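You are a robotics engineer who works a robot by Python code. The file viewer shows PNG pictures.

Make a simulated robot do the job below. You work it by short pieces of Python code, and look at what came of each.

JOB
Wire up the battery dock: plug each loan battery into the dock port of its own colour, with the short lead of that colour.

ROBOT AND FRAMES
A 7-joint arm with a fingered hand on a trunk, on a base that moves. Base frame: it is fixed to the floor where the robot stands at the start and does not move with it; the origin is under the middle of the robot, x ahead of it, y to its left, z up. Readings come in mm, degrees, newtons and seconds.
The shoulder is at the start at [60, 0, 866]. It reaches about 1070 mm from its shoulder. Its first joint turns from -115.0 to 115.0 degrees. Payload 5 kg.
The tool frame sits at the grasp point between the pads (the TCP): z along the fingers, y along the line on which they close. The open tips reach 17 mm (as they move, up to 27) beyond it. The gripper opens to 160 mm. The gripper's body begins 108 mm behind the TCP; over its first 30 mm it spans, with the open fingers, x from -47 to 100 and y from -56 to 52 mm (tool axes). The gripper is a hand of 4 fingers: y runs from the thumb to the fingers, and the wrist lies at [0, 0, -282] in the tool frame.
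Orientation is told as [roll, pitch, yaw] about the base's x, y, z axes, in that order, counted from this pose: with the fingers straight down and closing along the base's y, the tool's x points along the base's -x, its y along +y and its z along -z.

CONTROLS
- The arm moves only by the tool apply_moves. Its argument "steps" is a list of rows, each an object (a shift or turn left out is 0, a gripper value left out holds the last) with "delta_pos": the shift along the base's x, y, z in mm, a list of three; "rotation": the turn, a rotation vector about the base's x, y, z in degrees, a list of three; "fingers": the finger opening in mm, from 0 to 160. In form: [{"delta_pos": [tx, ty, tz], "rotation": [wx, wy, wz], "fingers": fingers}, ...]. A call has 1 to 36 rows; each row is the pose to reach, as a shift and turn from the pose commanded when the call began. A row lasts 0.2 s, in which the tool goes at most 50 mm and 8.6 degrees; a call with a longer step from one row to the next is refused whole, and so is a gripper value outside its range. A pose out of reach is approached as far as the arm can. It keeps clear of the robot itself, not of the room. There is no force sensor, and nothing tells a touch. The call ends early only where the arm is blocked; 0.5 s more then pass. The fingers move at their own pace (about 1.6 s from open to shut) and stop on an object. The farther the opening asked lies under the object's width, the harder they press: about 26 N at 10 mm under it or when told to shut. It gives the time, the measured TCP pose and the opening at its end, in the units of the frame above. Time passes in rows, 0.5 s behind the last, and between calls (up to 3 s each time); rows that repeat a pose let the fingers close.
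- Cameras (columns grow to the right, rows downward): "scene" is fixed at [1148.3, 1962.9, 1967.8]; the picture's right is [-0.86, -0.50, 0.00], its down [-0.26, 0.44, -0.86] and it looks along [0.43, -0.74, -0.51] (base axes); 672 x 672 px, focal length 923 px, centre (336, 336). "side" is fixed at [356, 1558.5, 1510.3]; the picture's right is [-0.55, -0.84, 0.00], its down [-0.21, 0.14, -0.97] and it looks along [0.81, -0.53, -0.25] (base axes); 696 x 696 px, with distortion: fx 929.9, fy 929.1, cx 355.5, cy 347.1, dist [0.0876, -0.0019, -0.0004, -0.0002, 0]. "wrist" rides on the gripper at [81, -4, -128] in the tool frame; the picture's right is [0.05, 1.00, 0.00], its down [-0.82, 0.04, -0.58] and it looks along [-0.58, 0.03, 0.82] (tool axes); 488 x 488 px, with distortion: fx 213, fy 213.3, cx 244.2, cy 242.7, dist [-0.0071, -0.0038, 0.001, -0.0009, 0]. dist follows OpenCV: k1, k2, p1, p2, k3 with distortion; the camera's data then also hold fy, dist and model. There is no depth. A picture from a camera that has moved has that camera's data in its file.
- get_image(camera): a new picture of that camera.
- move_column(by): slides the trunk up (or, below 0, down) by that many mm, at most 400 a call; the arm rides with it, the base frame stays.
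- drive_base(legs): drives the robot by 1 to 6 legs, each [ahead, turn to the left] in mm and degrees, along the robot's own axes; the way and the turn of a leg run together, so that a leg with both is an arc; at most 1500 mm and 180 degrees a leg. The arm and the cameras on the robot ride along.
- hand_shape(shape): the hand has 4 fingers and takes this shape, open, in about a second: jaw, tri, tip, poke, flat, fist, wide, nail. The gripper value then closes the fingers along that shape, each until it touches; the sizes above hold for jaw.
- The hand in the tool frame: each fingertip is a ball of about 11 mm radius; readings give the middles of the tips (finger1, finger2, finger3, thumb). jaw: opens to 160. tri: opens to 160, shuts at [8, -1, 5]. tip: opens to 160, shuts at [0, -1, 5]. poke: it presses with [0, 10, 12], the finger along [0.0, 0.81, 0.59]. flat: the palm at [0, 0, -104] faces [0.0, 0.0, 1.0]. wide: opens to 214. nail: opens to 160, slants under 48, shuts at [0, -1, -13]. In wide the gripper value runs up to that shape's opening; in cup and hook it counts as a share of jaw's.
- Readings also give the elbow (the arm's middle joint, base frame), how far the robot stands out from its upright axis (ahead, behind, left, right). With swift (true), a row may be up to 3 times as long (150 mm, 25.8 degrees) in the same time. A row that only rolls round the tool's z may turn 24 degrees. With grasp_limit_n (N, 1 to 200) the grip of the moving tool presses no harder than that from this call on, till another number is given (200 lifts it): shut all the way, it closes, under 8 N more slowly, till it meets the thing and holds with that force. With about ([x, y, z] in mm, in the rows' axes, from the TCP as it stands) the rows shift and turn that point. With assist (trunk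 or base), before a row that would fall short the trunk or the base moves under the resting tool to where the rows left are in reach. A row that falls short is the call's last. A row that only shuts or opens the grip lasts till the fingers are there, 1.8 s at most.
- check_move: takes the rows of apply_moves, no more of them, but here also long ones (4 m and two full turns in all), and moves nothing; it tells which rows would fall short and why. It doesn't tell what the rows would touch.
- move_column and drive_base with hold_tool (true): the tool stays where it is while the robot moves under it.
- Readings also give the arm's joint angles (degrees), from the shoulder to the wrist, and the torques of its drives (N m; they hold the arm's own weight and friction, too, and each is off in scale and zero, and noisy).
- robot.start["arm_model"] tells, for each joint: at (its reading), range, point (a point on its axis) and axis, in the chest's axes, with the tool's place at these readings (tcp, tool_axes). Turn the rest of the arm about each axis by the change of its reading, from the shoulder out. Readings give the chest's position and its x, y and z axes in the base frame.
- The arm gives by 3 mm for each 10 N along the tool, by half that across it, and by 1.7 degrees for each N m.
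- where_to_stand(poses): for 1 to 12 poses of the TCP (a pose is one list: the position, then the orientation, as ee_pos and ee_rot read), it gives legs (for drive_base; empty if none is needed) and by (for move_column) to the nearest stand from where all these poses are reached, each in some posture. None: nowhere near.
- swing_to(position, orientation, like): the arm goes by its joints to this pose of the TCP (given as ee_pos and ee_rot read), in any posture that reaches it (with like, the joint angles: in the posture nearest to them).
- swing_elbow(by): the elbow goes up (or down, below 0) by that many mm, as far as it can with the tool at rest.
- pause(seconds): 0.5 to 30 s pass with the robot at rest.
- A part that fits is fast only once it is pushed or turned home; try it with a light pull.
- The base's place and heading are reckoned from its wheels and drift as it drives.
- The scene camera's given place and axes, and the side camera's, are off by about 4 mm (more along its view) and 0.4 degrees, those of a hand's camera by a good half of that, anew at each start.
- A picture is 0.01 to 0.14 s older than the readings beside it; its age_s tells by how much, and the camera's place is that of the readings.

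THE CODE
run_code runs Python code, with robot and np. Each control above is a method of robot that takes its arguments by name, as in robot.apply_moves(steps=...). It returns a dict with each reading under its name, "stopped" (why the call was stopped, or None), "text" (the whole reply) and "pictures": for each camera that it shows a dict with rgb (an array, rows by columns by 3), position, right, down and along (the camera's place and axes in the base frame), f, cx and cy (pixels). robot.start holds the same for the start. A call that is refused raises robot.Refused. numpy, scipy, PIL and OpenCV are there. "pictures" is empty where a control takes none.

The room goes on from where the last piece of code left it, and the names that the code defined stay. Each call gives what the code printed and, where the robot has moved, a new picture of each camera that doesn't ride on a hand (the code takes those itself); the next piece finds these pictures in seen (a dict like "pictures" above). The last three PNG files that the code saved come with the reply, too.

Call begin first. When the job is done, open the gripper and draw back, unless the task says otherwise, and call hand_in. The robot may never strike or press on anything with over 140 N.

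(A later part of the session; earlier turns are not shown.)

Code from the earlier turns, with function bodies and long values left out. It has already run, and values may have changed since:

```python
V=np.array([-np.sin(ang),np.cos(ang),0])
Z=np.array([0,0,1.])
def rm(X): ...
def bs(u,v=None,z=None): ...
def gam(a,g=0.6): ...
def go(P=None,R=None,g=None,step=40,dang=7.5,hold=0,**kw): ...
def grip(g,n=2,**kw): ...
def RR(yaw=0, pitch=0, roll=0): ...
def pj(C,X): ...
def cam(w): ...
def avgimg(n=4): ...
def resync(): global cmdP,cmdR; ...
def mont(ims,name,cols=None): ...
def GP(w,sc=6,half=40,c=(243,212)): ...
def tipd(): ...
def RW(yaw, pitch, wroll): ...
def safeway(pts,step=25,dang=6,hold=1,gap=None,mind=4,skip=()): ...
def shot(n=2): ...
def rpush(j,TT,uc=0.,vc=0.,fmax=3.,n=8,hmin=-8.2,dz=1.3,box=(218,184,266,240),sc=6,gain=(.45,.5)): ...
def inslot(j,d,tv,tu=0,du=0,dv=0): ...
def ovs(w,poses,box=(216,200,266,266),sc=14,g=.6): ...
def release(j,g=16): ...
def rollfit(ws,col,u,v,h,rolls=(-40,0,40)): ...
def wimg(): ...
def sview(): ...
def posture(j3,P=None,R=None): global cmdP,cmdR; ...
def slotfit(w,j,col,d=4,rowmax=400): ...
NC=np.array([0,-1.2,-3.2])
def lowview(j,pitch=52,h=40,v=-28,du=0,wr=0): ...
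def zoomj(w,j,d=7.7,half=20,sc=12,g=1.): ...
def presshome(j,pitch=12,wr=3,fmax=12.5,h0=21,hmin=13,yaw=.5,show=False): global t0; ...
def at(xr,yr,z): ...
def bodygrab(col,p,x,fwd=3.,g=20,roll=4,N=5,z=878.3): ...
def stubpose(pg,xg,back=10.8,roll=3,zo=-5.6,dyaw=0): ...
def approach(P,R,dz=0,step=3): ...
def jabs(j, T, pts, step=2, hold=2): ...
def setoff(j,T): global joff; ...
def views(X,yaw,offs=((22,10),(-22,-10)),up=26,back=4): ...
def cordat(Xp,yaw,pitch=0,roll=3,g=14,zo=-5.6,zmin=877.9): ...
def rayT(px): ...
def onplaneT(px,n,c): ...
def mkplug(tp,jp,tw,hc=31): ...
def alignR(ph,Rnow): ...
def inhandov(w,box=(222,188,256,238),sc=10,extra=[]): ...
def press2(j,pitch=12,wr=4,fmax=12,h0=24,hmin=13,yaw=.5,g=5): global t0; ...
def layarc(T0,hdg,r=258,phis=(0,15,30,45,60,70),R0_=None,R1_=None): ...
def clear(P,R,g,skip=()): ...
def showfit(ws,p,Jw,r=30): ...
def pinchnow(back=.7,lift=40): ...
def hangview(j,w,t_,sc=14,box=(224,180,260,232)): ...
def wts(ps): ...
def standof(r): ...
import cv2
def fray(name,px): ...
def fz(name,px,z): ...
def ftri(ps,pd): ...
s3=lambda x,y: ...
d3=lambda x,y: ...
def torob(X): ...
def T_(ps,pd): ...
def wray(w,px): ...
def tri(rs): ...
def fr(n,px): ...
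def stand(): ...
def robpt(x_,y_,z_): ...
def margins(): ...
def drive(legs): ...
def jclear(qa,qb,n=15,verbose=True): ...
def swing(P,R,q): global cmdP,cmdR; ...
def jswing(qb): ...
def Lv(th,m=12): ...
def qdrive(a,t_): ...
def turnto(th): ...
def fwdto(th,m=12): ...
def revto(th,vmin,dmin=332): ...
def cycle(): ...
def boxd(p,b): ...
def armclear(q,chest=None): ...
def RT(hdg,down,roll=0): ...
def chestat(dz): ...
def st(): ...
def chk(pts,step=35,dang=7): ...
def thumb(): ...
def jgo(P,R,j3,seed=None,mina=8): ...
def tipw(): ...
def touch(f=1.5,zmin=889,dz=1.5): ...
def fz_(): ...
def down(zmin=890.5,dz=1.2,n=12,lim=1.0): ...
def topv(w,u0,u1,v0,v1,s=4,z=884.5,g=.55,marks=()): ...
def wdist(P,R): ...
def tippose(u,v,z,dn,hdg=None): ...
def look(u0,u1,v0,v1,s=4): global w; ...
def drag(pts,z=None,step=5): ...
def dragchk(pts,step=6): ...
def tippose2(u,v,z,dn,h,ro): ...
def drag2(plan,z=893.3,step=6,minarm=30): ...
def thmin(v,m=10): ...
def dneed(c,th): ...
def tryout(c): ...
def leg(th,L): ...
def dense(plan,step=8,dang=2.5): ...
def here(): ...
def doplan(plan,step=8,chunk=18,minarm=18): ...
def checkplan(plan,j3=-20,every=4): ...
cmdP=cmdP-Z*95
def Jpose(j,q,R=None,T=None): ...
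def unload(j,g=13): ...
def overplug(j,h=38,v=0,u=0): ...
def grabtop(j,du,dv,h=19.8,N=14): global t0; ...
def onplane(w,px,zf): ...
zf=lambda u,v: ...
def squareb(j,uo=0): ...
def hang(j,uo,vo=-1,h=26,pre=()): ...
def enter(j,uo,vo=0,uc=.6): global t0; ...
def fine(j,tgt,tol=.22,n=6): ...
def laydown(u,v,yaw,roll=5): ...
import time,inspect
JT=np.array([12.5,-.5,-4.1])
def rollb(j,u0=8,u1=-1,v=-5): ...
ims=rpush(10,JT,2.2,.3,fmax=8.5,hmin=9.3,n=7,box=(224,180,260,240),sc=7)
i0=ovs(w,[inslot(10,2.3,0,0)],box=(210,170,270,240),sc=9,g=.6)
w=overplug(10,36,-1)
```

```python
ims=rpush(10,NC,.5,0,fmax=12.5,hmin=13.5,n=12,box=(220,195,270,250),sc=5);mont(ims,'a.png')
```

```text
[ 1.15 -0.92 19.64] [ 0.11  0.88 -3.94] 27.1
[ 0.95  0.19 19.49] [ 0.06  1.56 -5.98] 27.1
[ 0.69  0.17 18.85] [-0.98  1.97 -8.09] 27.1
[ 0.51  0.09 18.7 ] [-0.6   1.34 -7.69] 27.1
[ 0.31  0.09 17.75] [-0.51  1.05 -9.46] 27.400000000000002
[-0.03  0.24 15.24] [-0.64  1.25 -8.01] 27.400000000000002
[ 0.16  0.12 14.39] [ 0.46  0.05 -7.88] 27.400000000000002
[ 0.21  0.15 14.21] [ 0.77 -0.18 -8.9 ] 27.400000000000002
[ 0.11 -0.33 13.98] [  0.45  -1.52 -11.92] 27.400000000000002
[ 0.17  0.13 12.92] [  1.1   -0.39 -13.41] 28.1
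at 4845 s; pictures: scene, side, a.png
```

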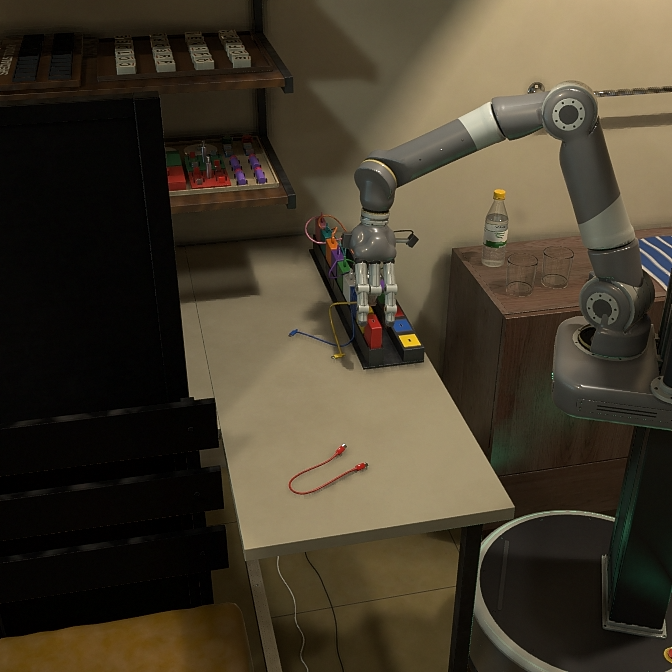

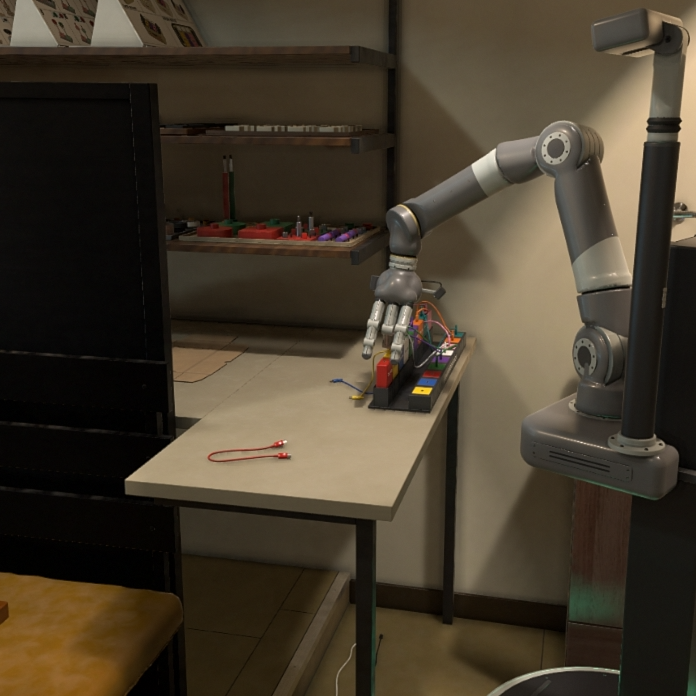

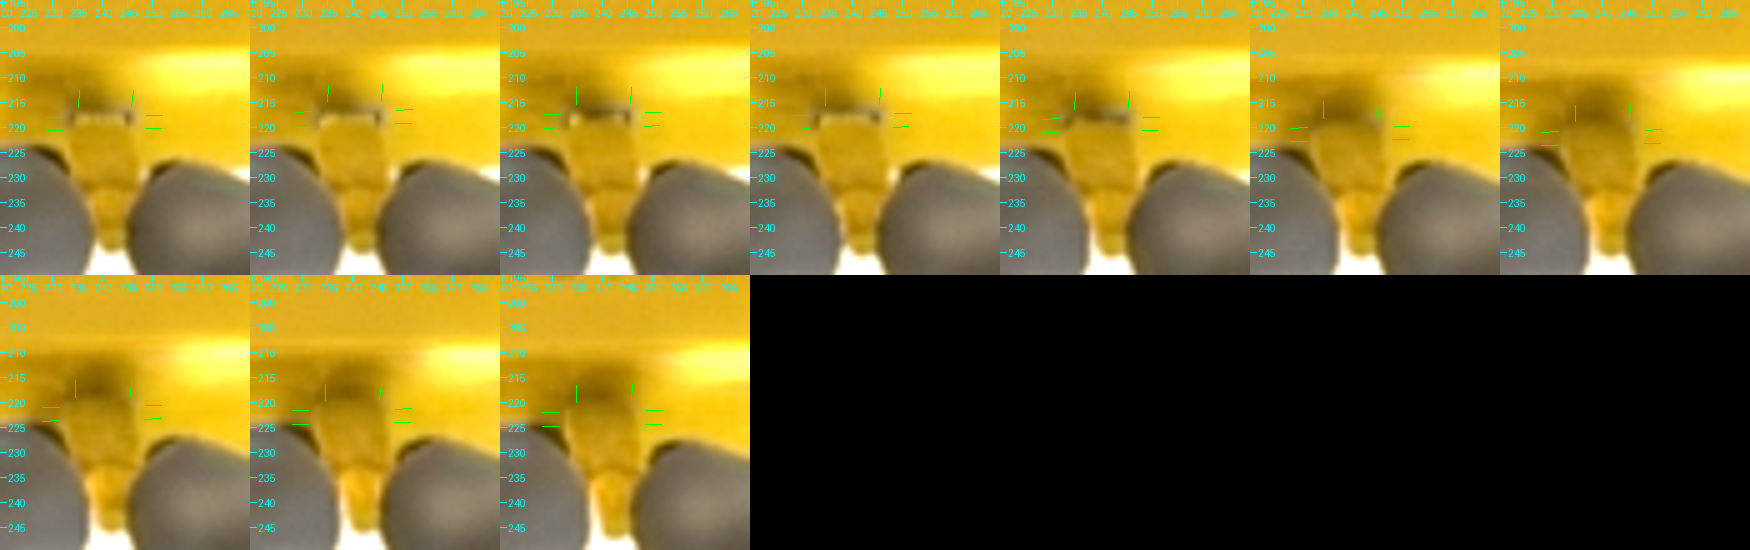

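```python
i0=release(10);w=lowview(10,pitch=42);mont(zoomj(w,10,g=.7),'b.png');st()
pts=[(cmdP+Z*50,RW(.5,25,0)),(bs(1010,1810,1060),RR(0,0,4))]
print(chk(pts));safeway(pts,step=30,dang=6,hold=2);st()
w=avgimg(3);mont([topv(w,900,1150,1700,1950,s=3.6,g=.7),cv2.resize(gam(w['rgb'],.7),None,fx=2,fy=2)],'a.png');print(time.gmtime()[3:5])
```

```text
left [ 0.47 -0.32 -1.32]
min dock ('plug10', 22.7, [0, -20, -14]) [1037.67 1683.6  1011.58] furn ('bracket', 161.4, [-20, -26, -145]) [1037.67 1683.6  1011.58]
[ 95.3  59.5 107.2 134.1 -83.3  46.8 -80.3] elbow [1113. 1107. 1281.] arm (np.float64(118.2), 'wrist', 'cords') chest 1070.0
7 True 
True
min dock ('plug10', 47.4, [0, -26, -2]) [1038.77 1677.99 1037.36] furn ('bracket', 135.2, [0, 0, -262]) [1010. 1810. 1060.]
[  34.6   46.5   71.8   74.4  -73.5  106.5 -118.3] elbow [1043. 1417. 1328.] arm (np.float64(144.2), 'wrist', 'bracket') chest 1070.0
(11, 26)
at 4859 s; pictures: scene, side, b.png, a.png
```

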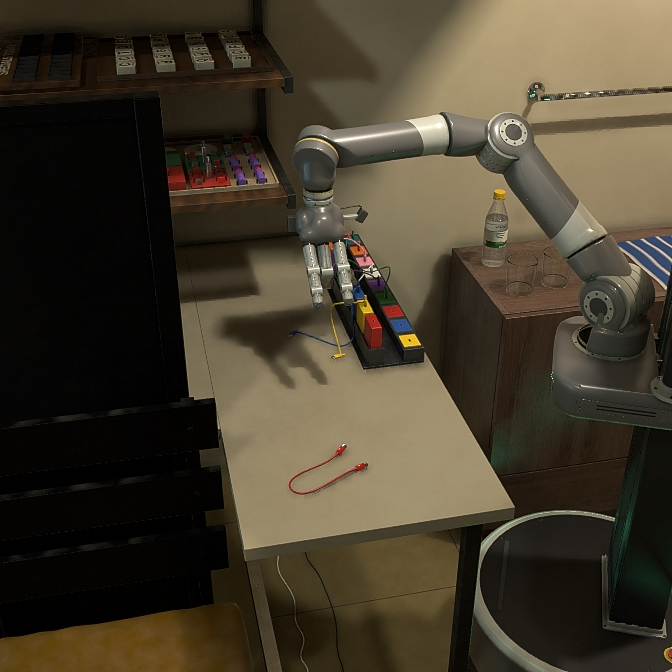

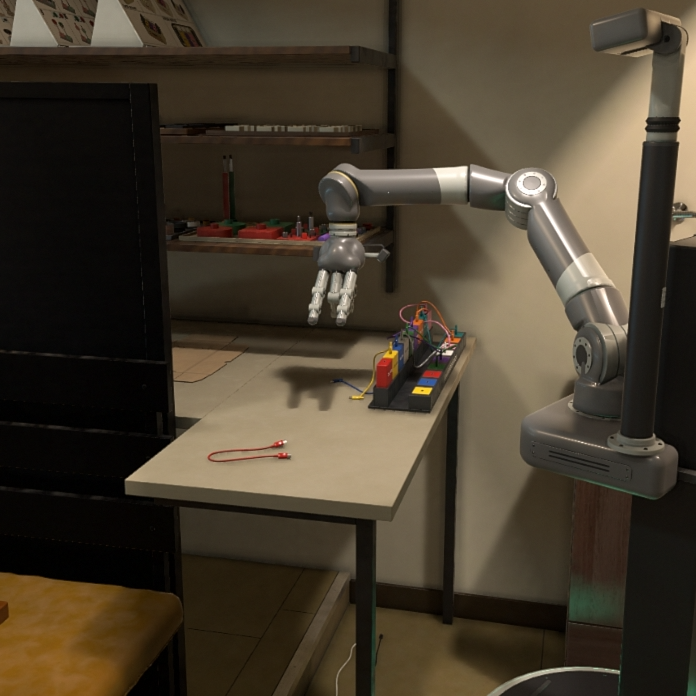

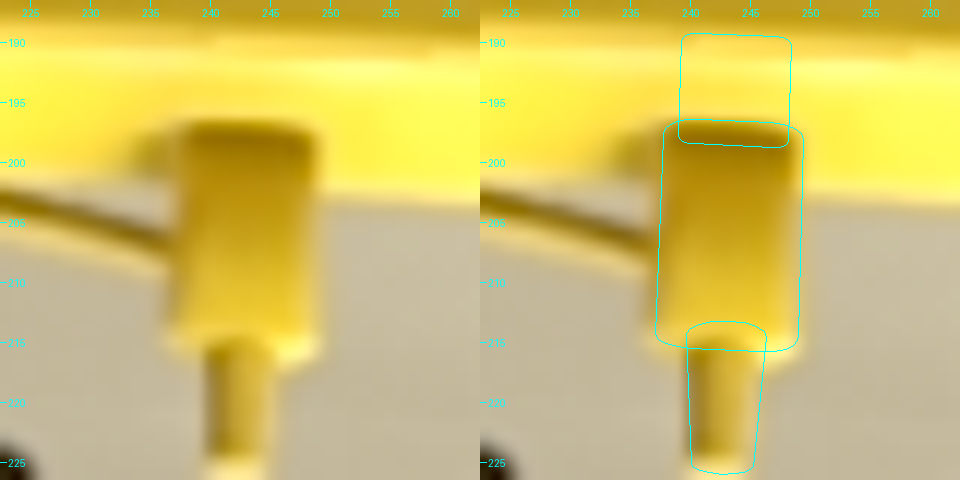

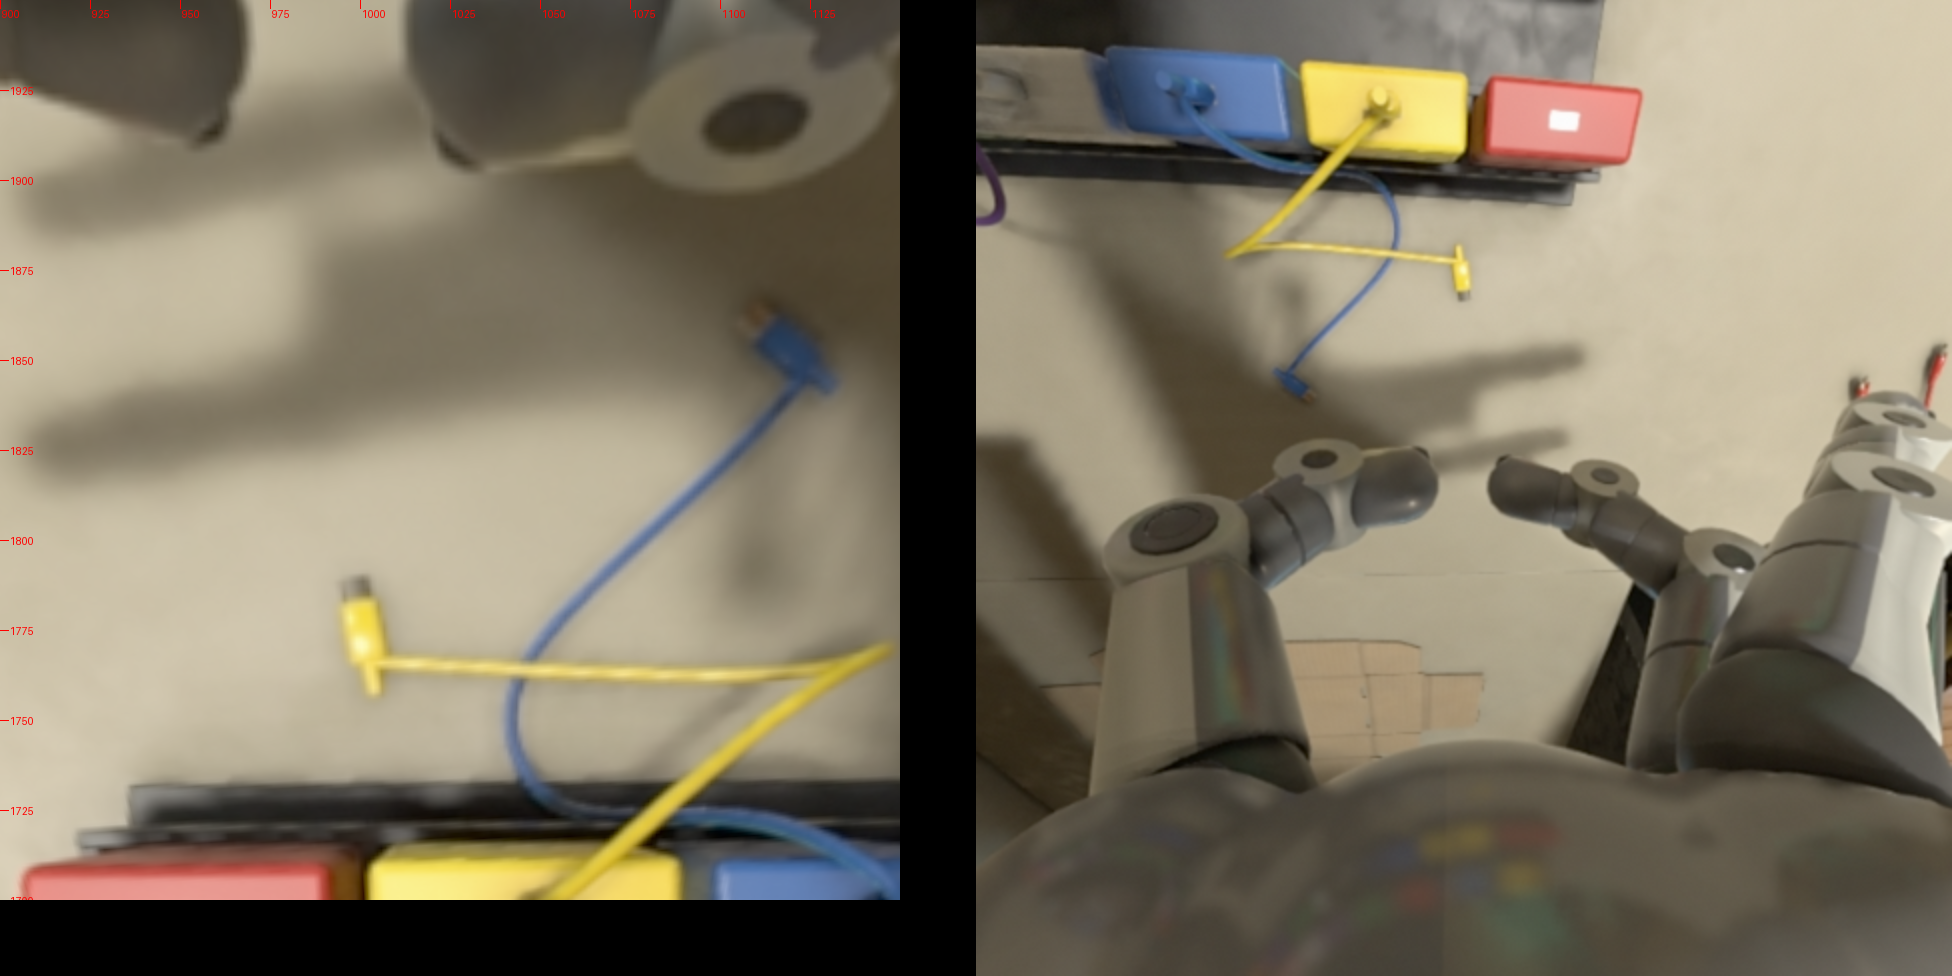

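```python
posture(25);resync()
Ry=RR(8,-20,10)
safeway([(bs(1000,1800,960),Ry),(bs(999,1782,906),Ry)],step=15,dang=5,hold=2,mind=6);st()
w=shot(4)
p,x=rollfit([w],'yellow',1000,1776,100,rolls=(0,));Jw=p[0]-15.4*p[1][:,0];print(x,rm(Jw))
c=np.round(pj(cam(w),Jw)).astype(int)
mont([ovs(w,[p],box=(c[0]-30,c[1]-30,c[0]+30,c[1]+40),sc=9),topv(w,960,1040,1740,1820,s=8,g=.7),cv2.resize(gam(w['rgb'],.7),None,fx=1.3,fy=1.3)],'a.png')
```

```text
like [  12.   30.   25.   75.  -37.   94. -132.] 0.0 elbow [ 934. 1429. 1387.]
None [11.7, 30.4, 25.1, 74.1, -37.2, 95.0, -132.5] [-0.15  0.9   1.3 ]
min dock ('bats', 32.5, [30, 84, -47]) [ 999. 1782.  906.] furn ('shelf1', 125.5, [0, 0, -290]) [1001.57 1801.64  974.38]
[   5.8   48.1   21.3   70.   -46.8  104.6 -139.1] elbow [ 964. 1516. 1300.] arm (np.float64(96.3), 'wrist', 'cords') chest 1069.3
fit [1000.29 1774.89  886.41  101.12    0.     19.54] 61.6
[1000.29 1774.89  886.41  101.12    0.     19.54] [1001.77 1767.33  886.41]
at 4865 s; pictures: scene, side, a.png
```

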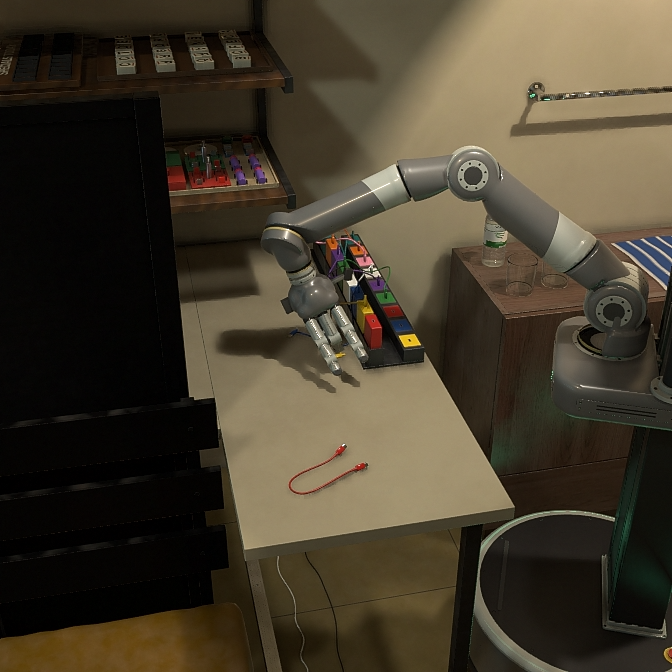

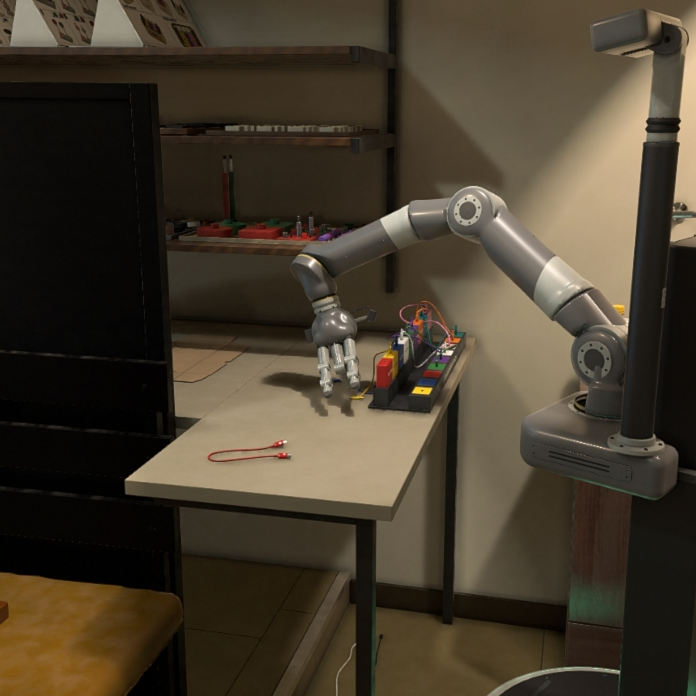

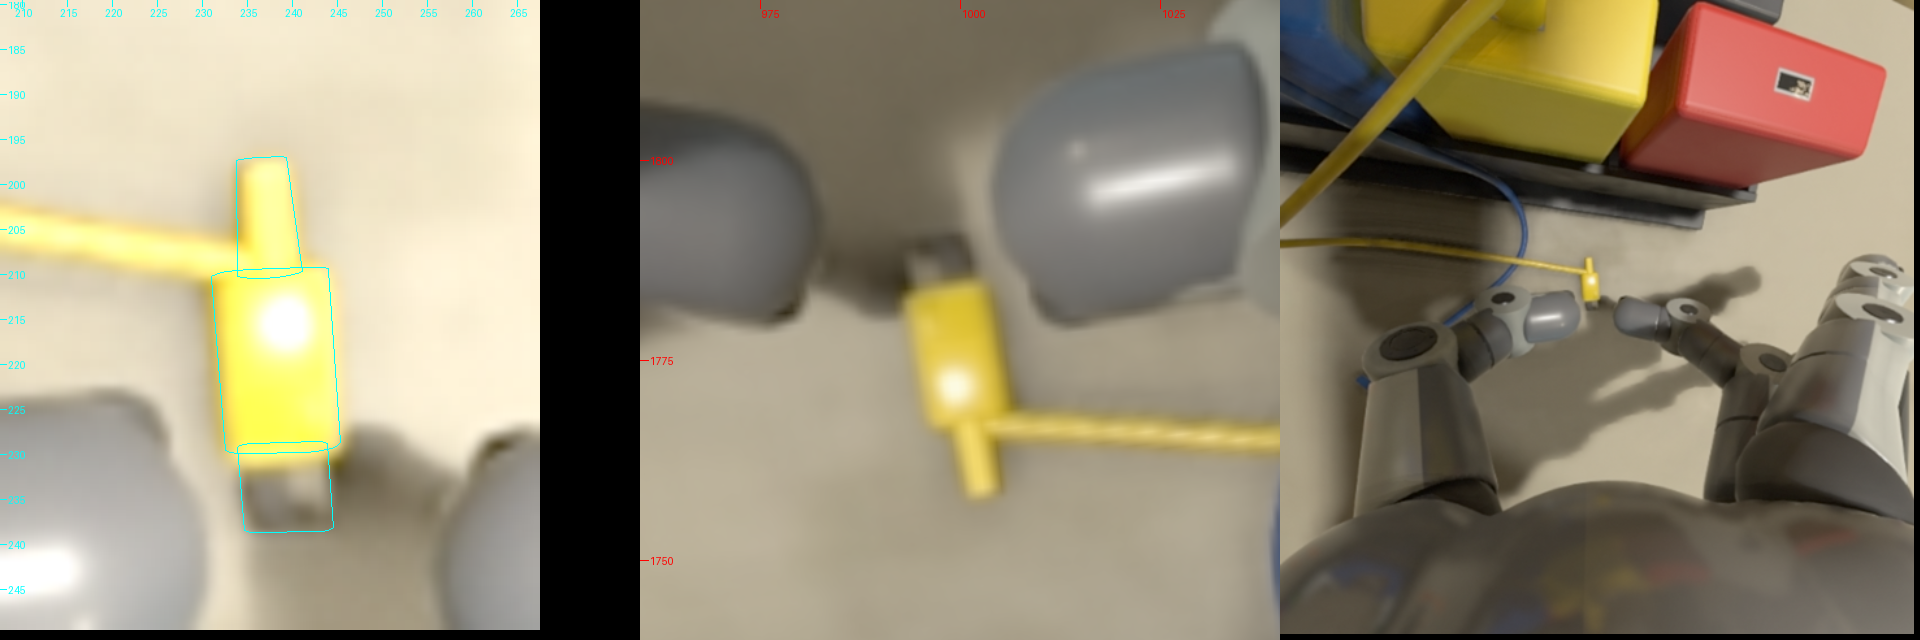

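```python
Xp=bs(1000.1,1776.5,885.6)
w=cordat(Xp,10,pitch=-20,roll=7,g=19,zo=-4.3);ims=[GP(w,6,40,(243,232))]
grip(0,4,grasp_limit_n=4);print(tipd());ims.append(GP(wimg(),6,40,(243,232)))
go(cmdP+Z*8+V*4,step=3,hold=2);print(tipd());ims.append(GP(wimg(),6,40,(243,232)));mont(ims,'a.png')
```

```text
min dock ('bats', 24.3, [30, 84, -47]) [ 998.93 1776.73  896.51] furn ('shelf1', 136.0, [0, 0, -290]) [ 998.97 1779.37  901.26]
min dock ('bats', 24.3, [30, 84, -47]) [ 998.93 1776.73  893.76] furn ('shelf1', 145.4, [0, 0, -290]) [ 998.93 1776.73  893.76]
[ 998.45 1775.08  883.53] pinch pt [-0.36 -1.58 -2.53] J [ 8.68 -1.99 -0.17]
26.5
26.5
at 4871 s; pictures: scene, side, a.png
```

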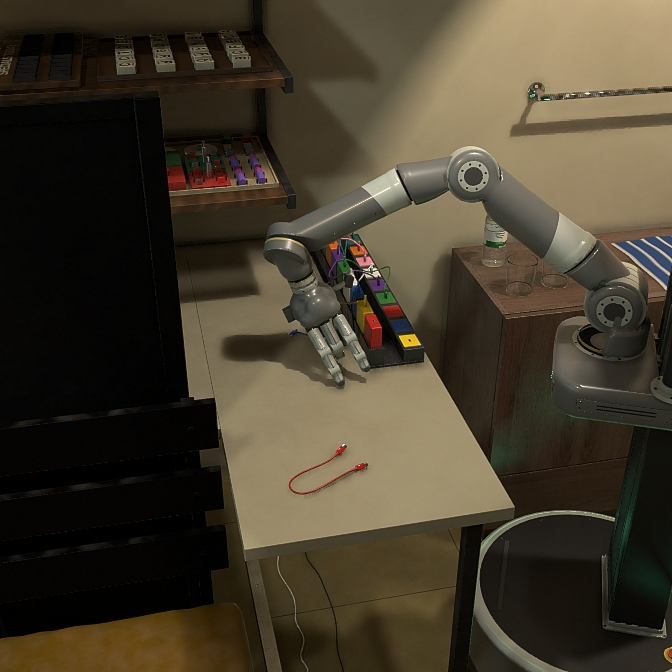

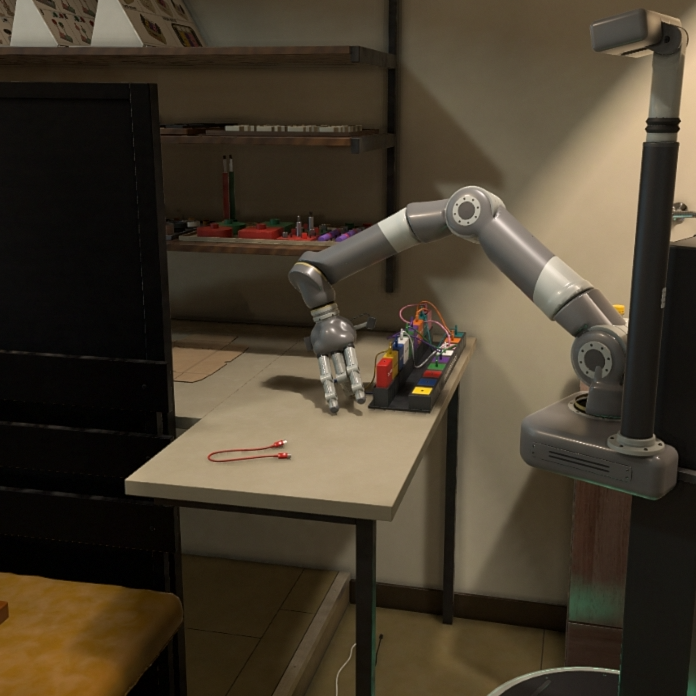

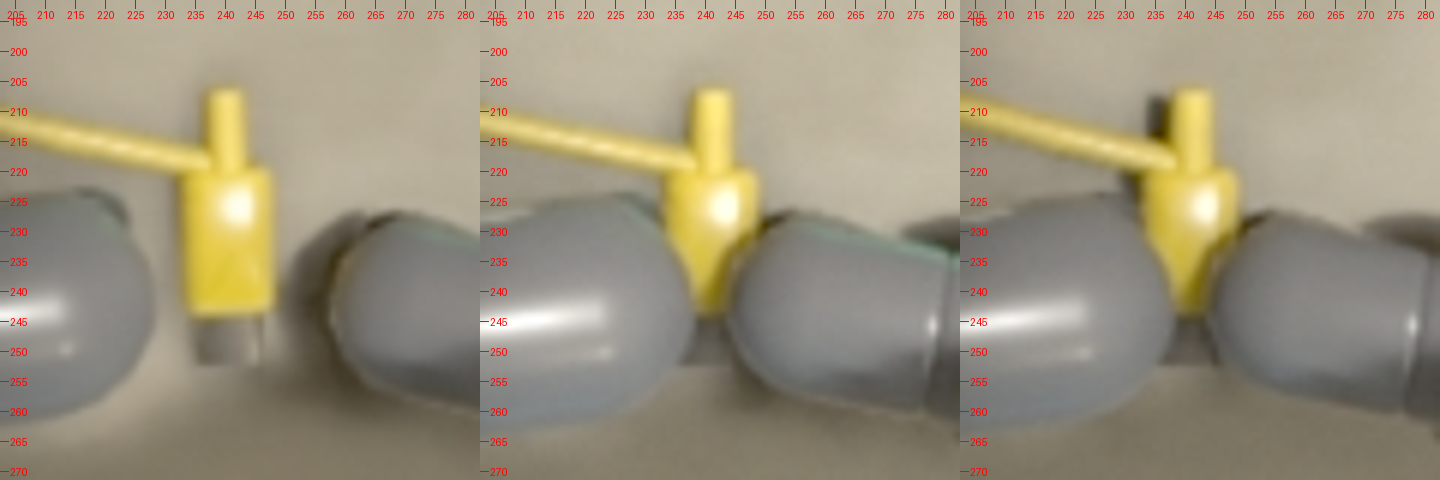

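```python
pts=[(bs(965,1810,895),RR(18,-16,7)),(bs(915,1850,893),RR(35,-12,7))]
print(chk(pts));safeway(pts,step=8,dang=3,hold=2);st();print(tipd())
w=avgimg(2);mont([cv2.resize(gam(w['rgb'],.7),None,fx=2,fy=2),GP(w,8,40,(243,232))],'a.png')
```

```text
5 True 
True
min dock ('bats', 32.0, [30, 84, -47]) [ 993.63 1785.48  891.8 ] furn ('panel', 148.3, [0, 0, -290]) [ 915. 1850.  893.]
[  -2.5   49.7   26.5   69.   -50.8   95.2 -148.6] elbow [ 920. 1541. 1293.] arm (np.float64(153.1), 'wrist', 'bats') chest 1069.3
26.5
at 4875 s; pictures: scene, side, a.png
```

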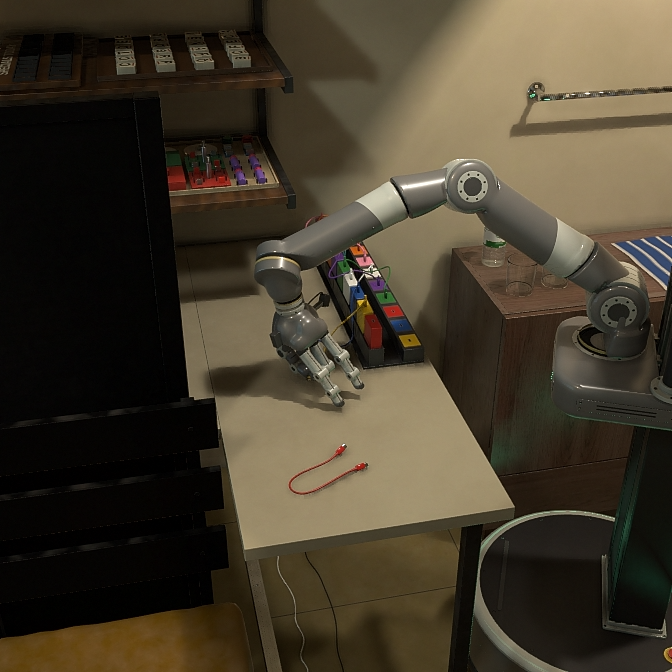

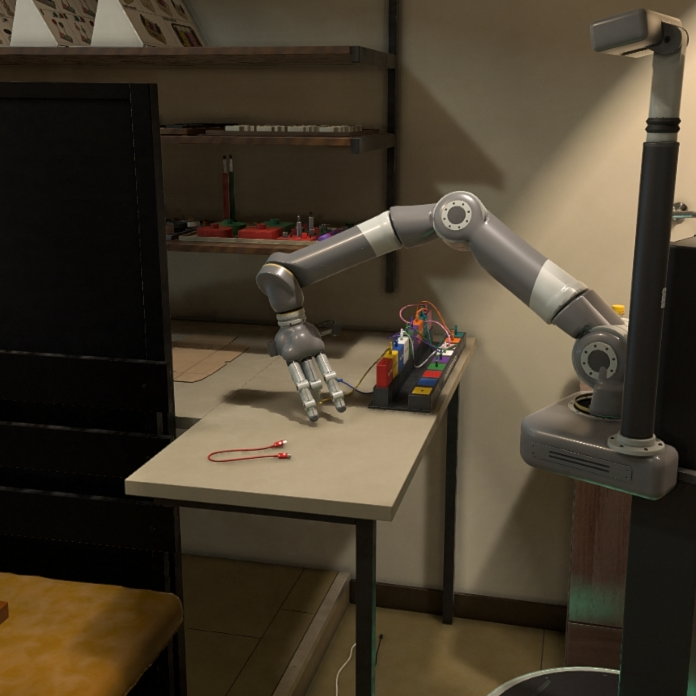

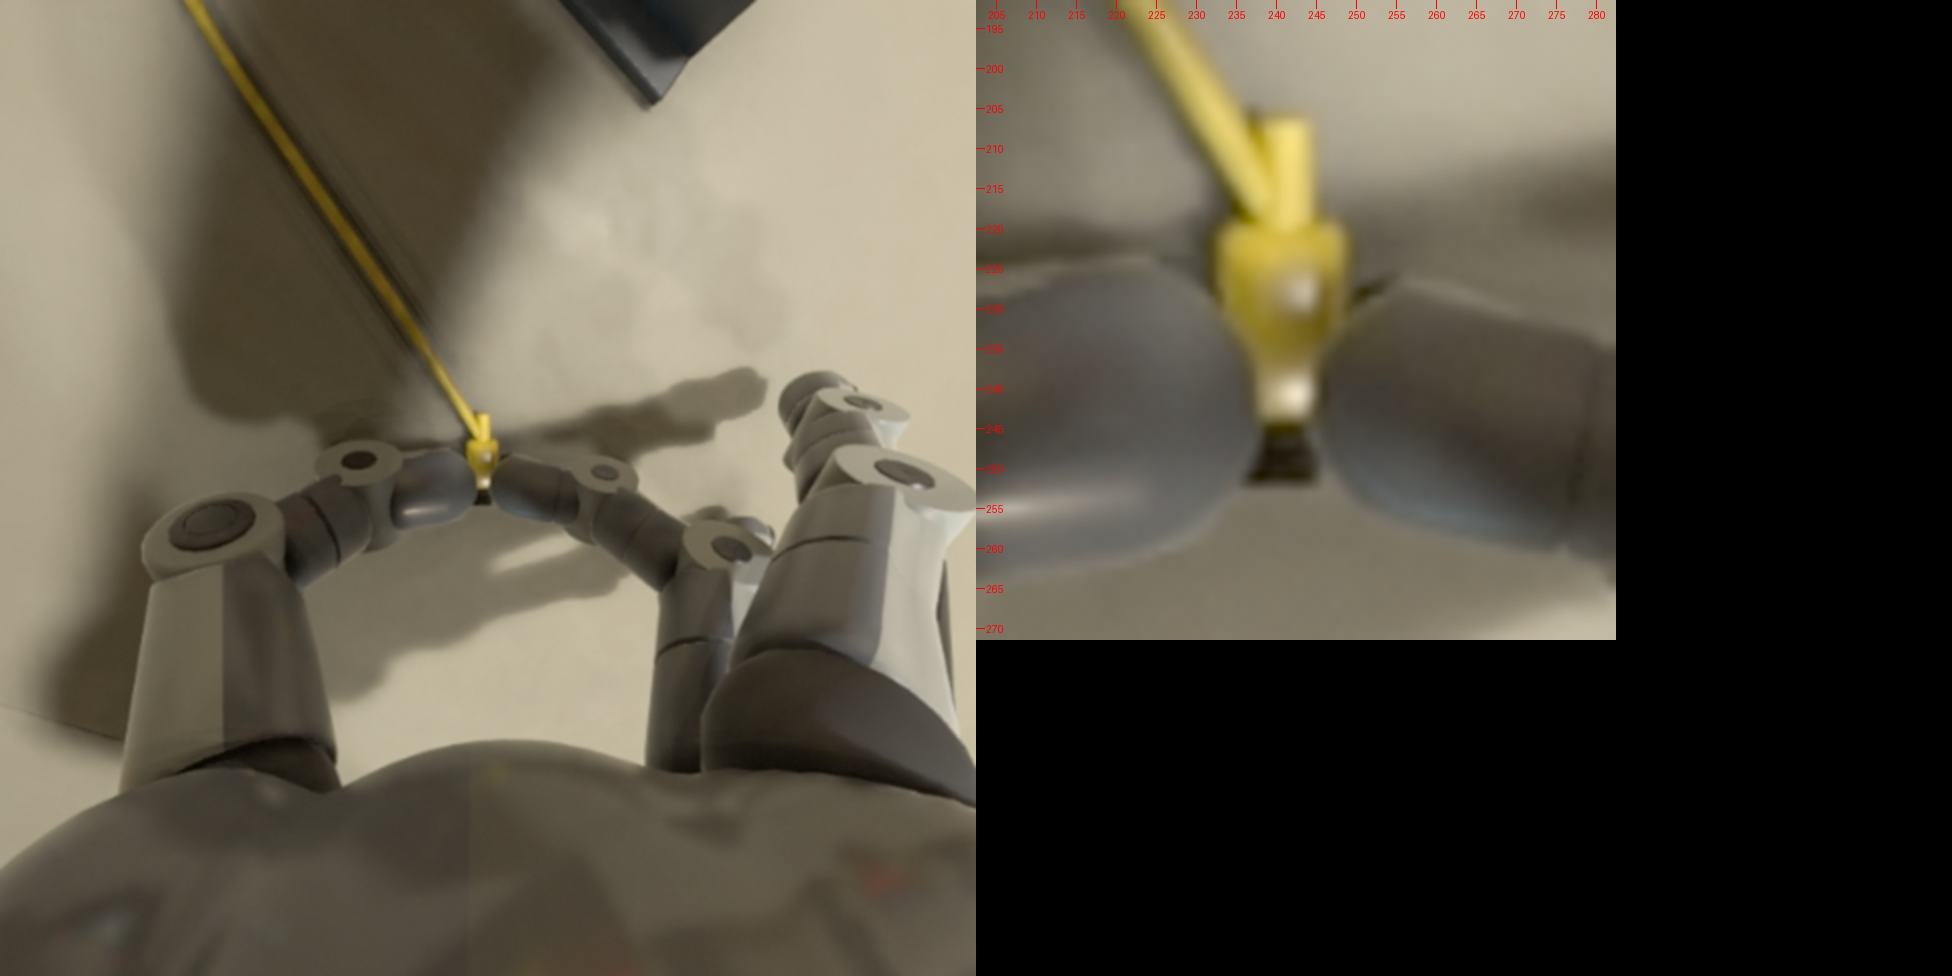

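```python
safeway([(bs(925,1846,887),RR(35,-14,7)),(bs(925,1846,882.5),RR(35,-14,7))],step=3,dang=2,hold=2)
grip(12,3,grasp_limit_n=200);grip(19,3);go(cmdP+Z*30,step=6,hold=1)
pts=[(bs(990,1830,1040),RR(10,0,4))];safeway(pts,step=25,dang=6,hold=2);grip(14,1)
w=avgimg(3);mont([topv(w,880,1150,1700,1950,s=3.6,g=.7),cv2.resize(gam(w['rgb'],.7),None,fx=2,fy=2)],'a.png')
```

```text
min dock ('holder', 82.8, [30, 84, -47]) [ 925.  1846.   882.5] furn ('panel', 147.0, [0, 0, -290]) [ 925. 1846.  887.]
min dock ('bats', 79.4, [30, 84, -47]) [ 946.67 1840.67  955.  ] furn ('shelf1', 154.0, [0, 0, -262]) [ 990. 1830. 1040.]
at 4883 s; pictures: scene, side, a.png
```

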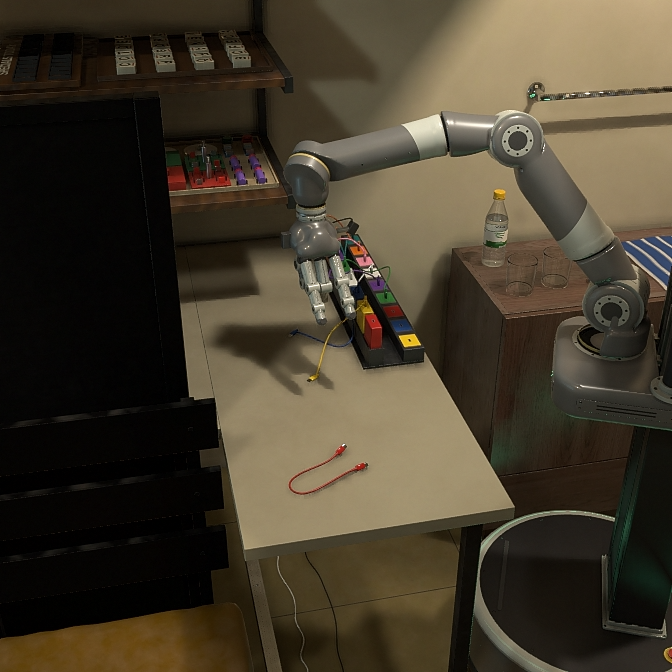

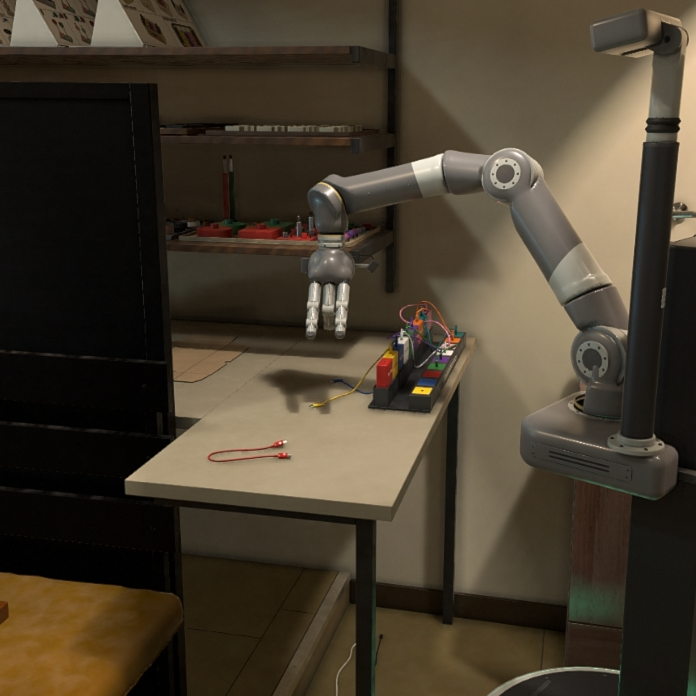

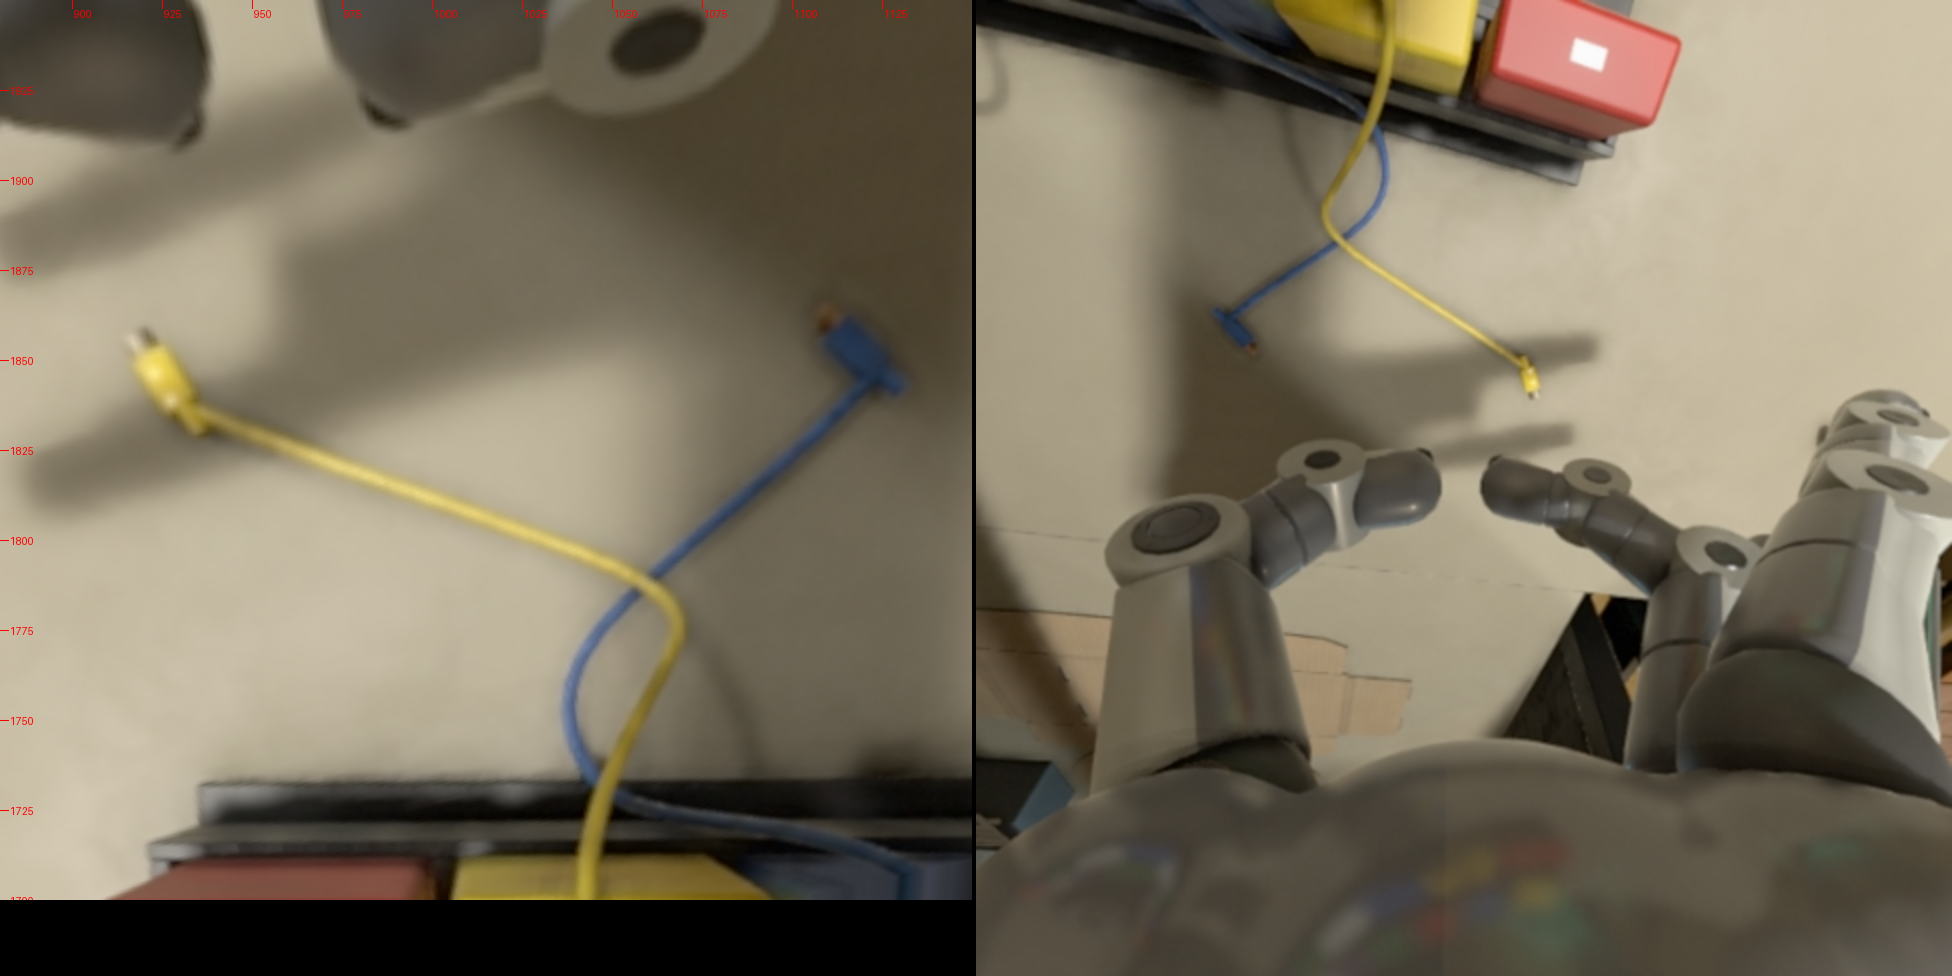

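```python
pts=[(bs(670,1830,990),RR(20,0,4))];print(chk(pts));safeway(pts,step=30,dang=6,hold=2);st()
w=avgimg(3);mont([topv(w,560,760,1760,1990,s=4.5,g=.7),cv2.resize(gam(w['rgb'],.7),None,fx=2,fy=2)],'a.png')
```

```text
10 True 
True
min dock ('bats', 110.6, [0, 31, -10]) [ 960.91 1830.   1035.45] furn ('shelf1', 182.5, [0, 0, -290]) [ 960.91 1830.   1035.45]
[ -15.1   33.7   33.1   82.1  -38.4   82.4 -110.2] elbow [ 833. 1481. 1374.] arm (np.float64(218.9), 'wrist', 'panel') chest 1069.3
at 4886 s; pictures: scene, side, a.png
```

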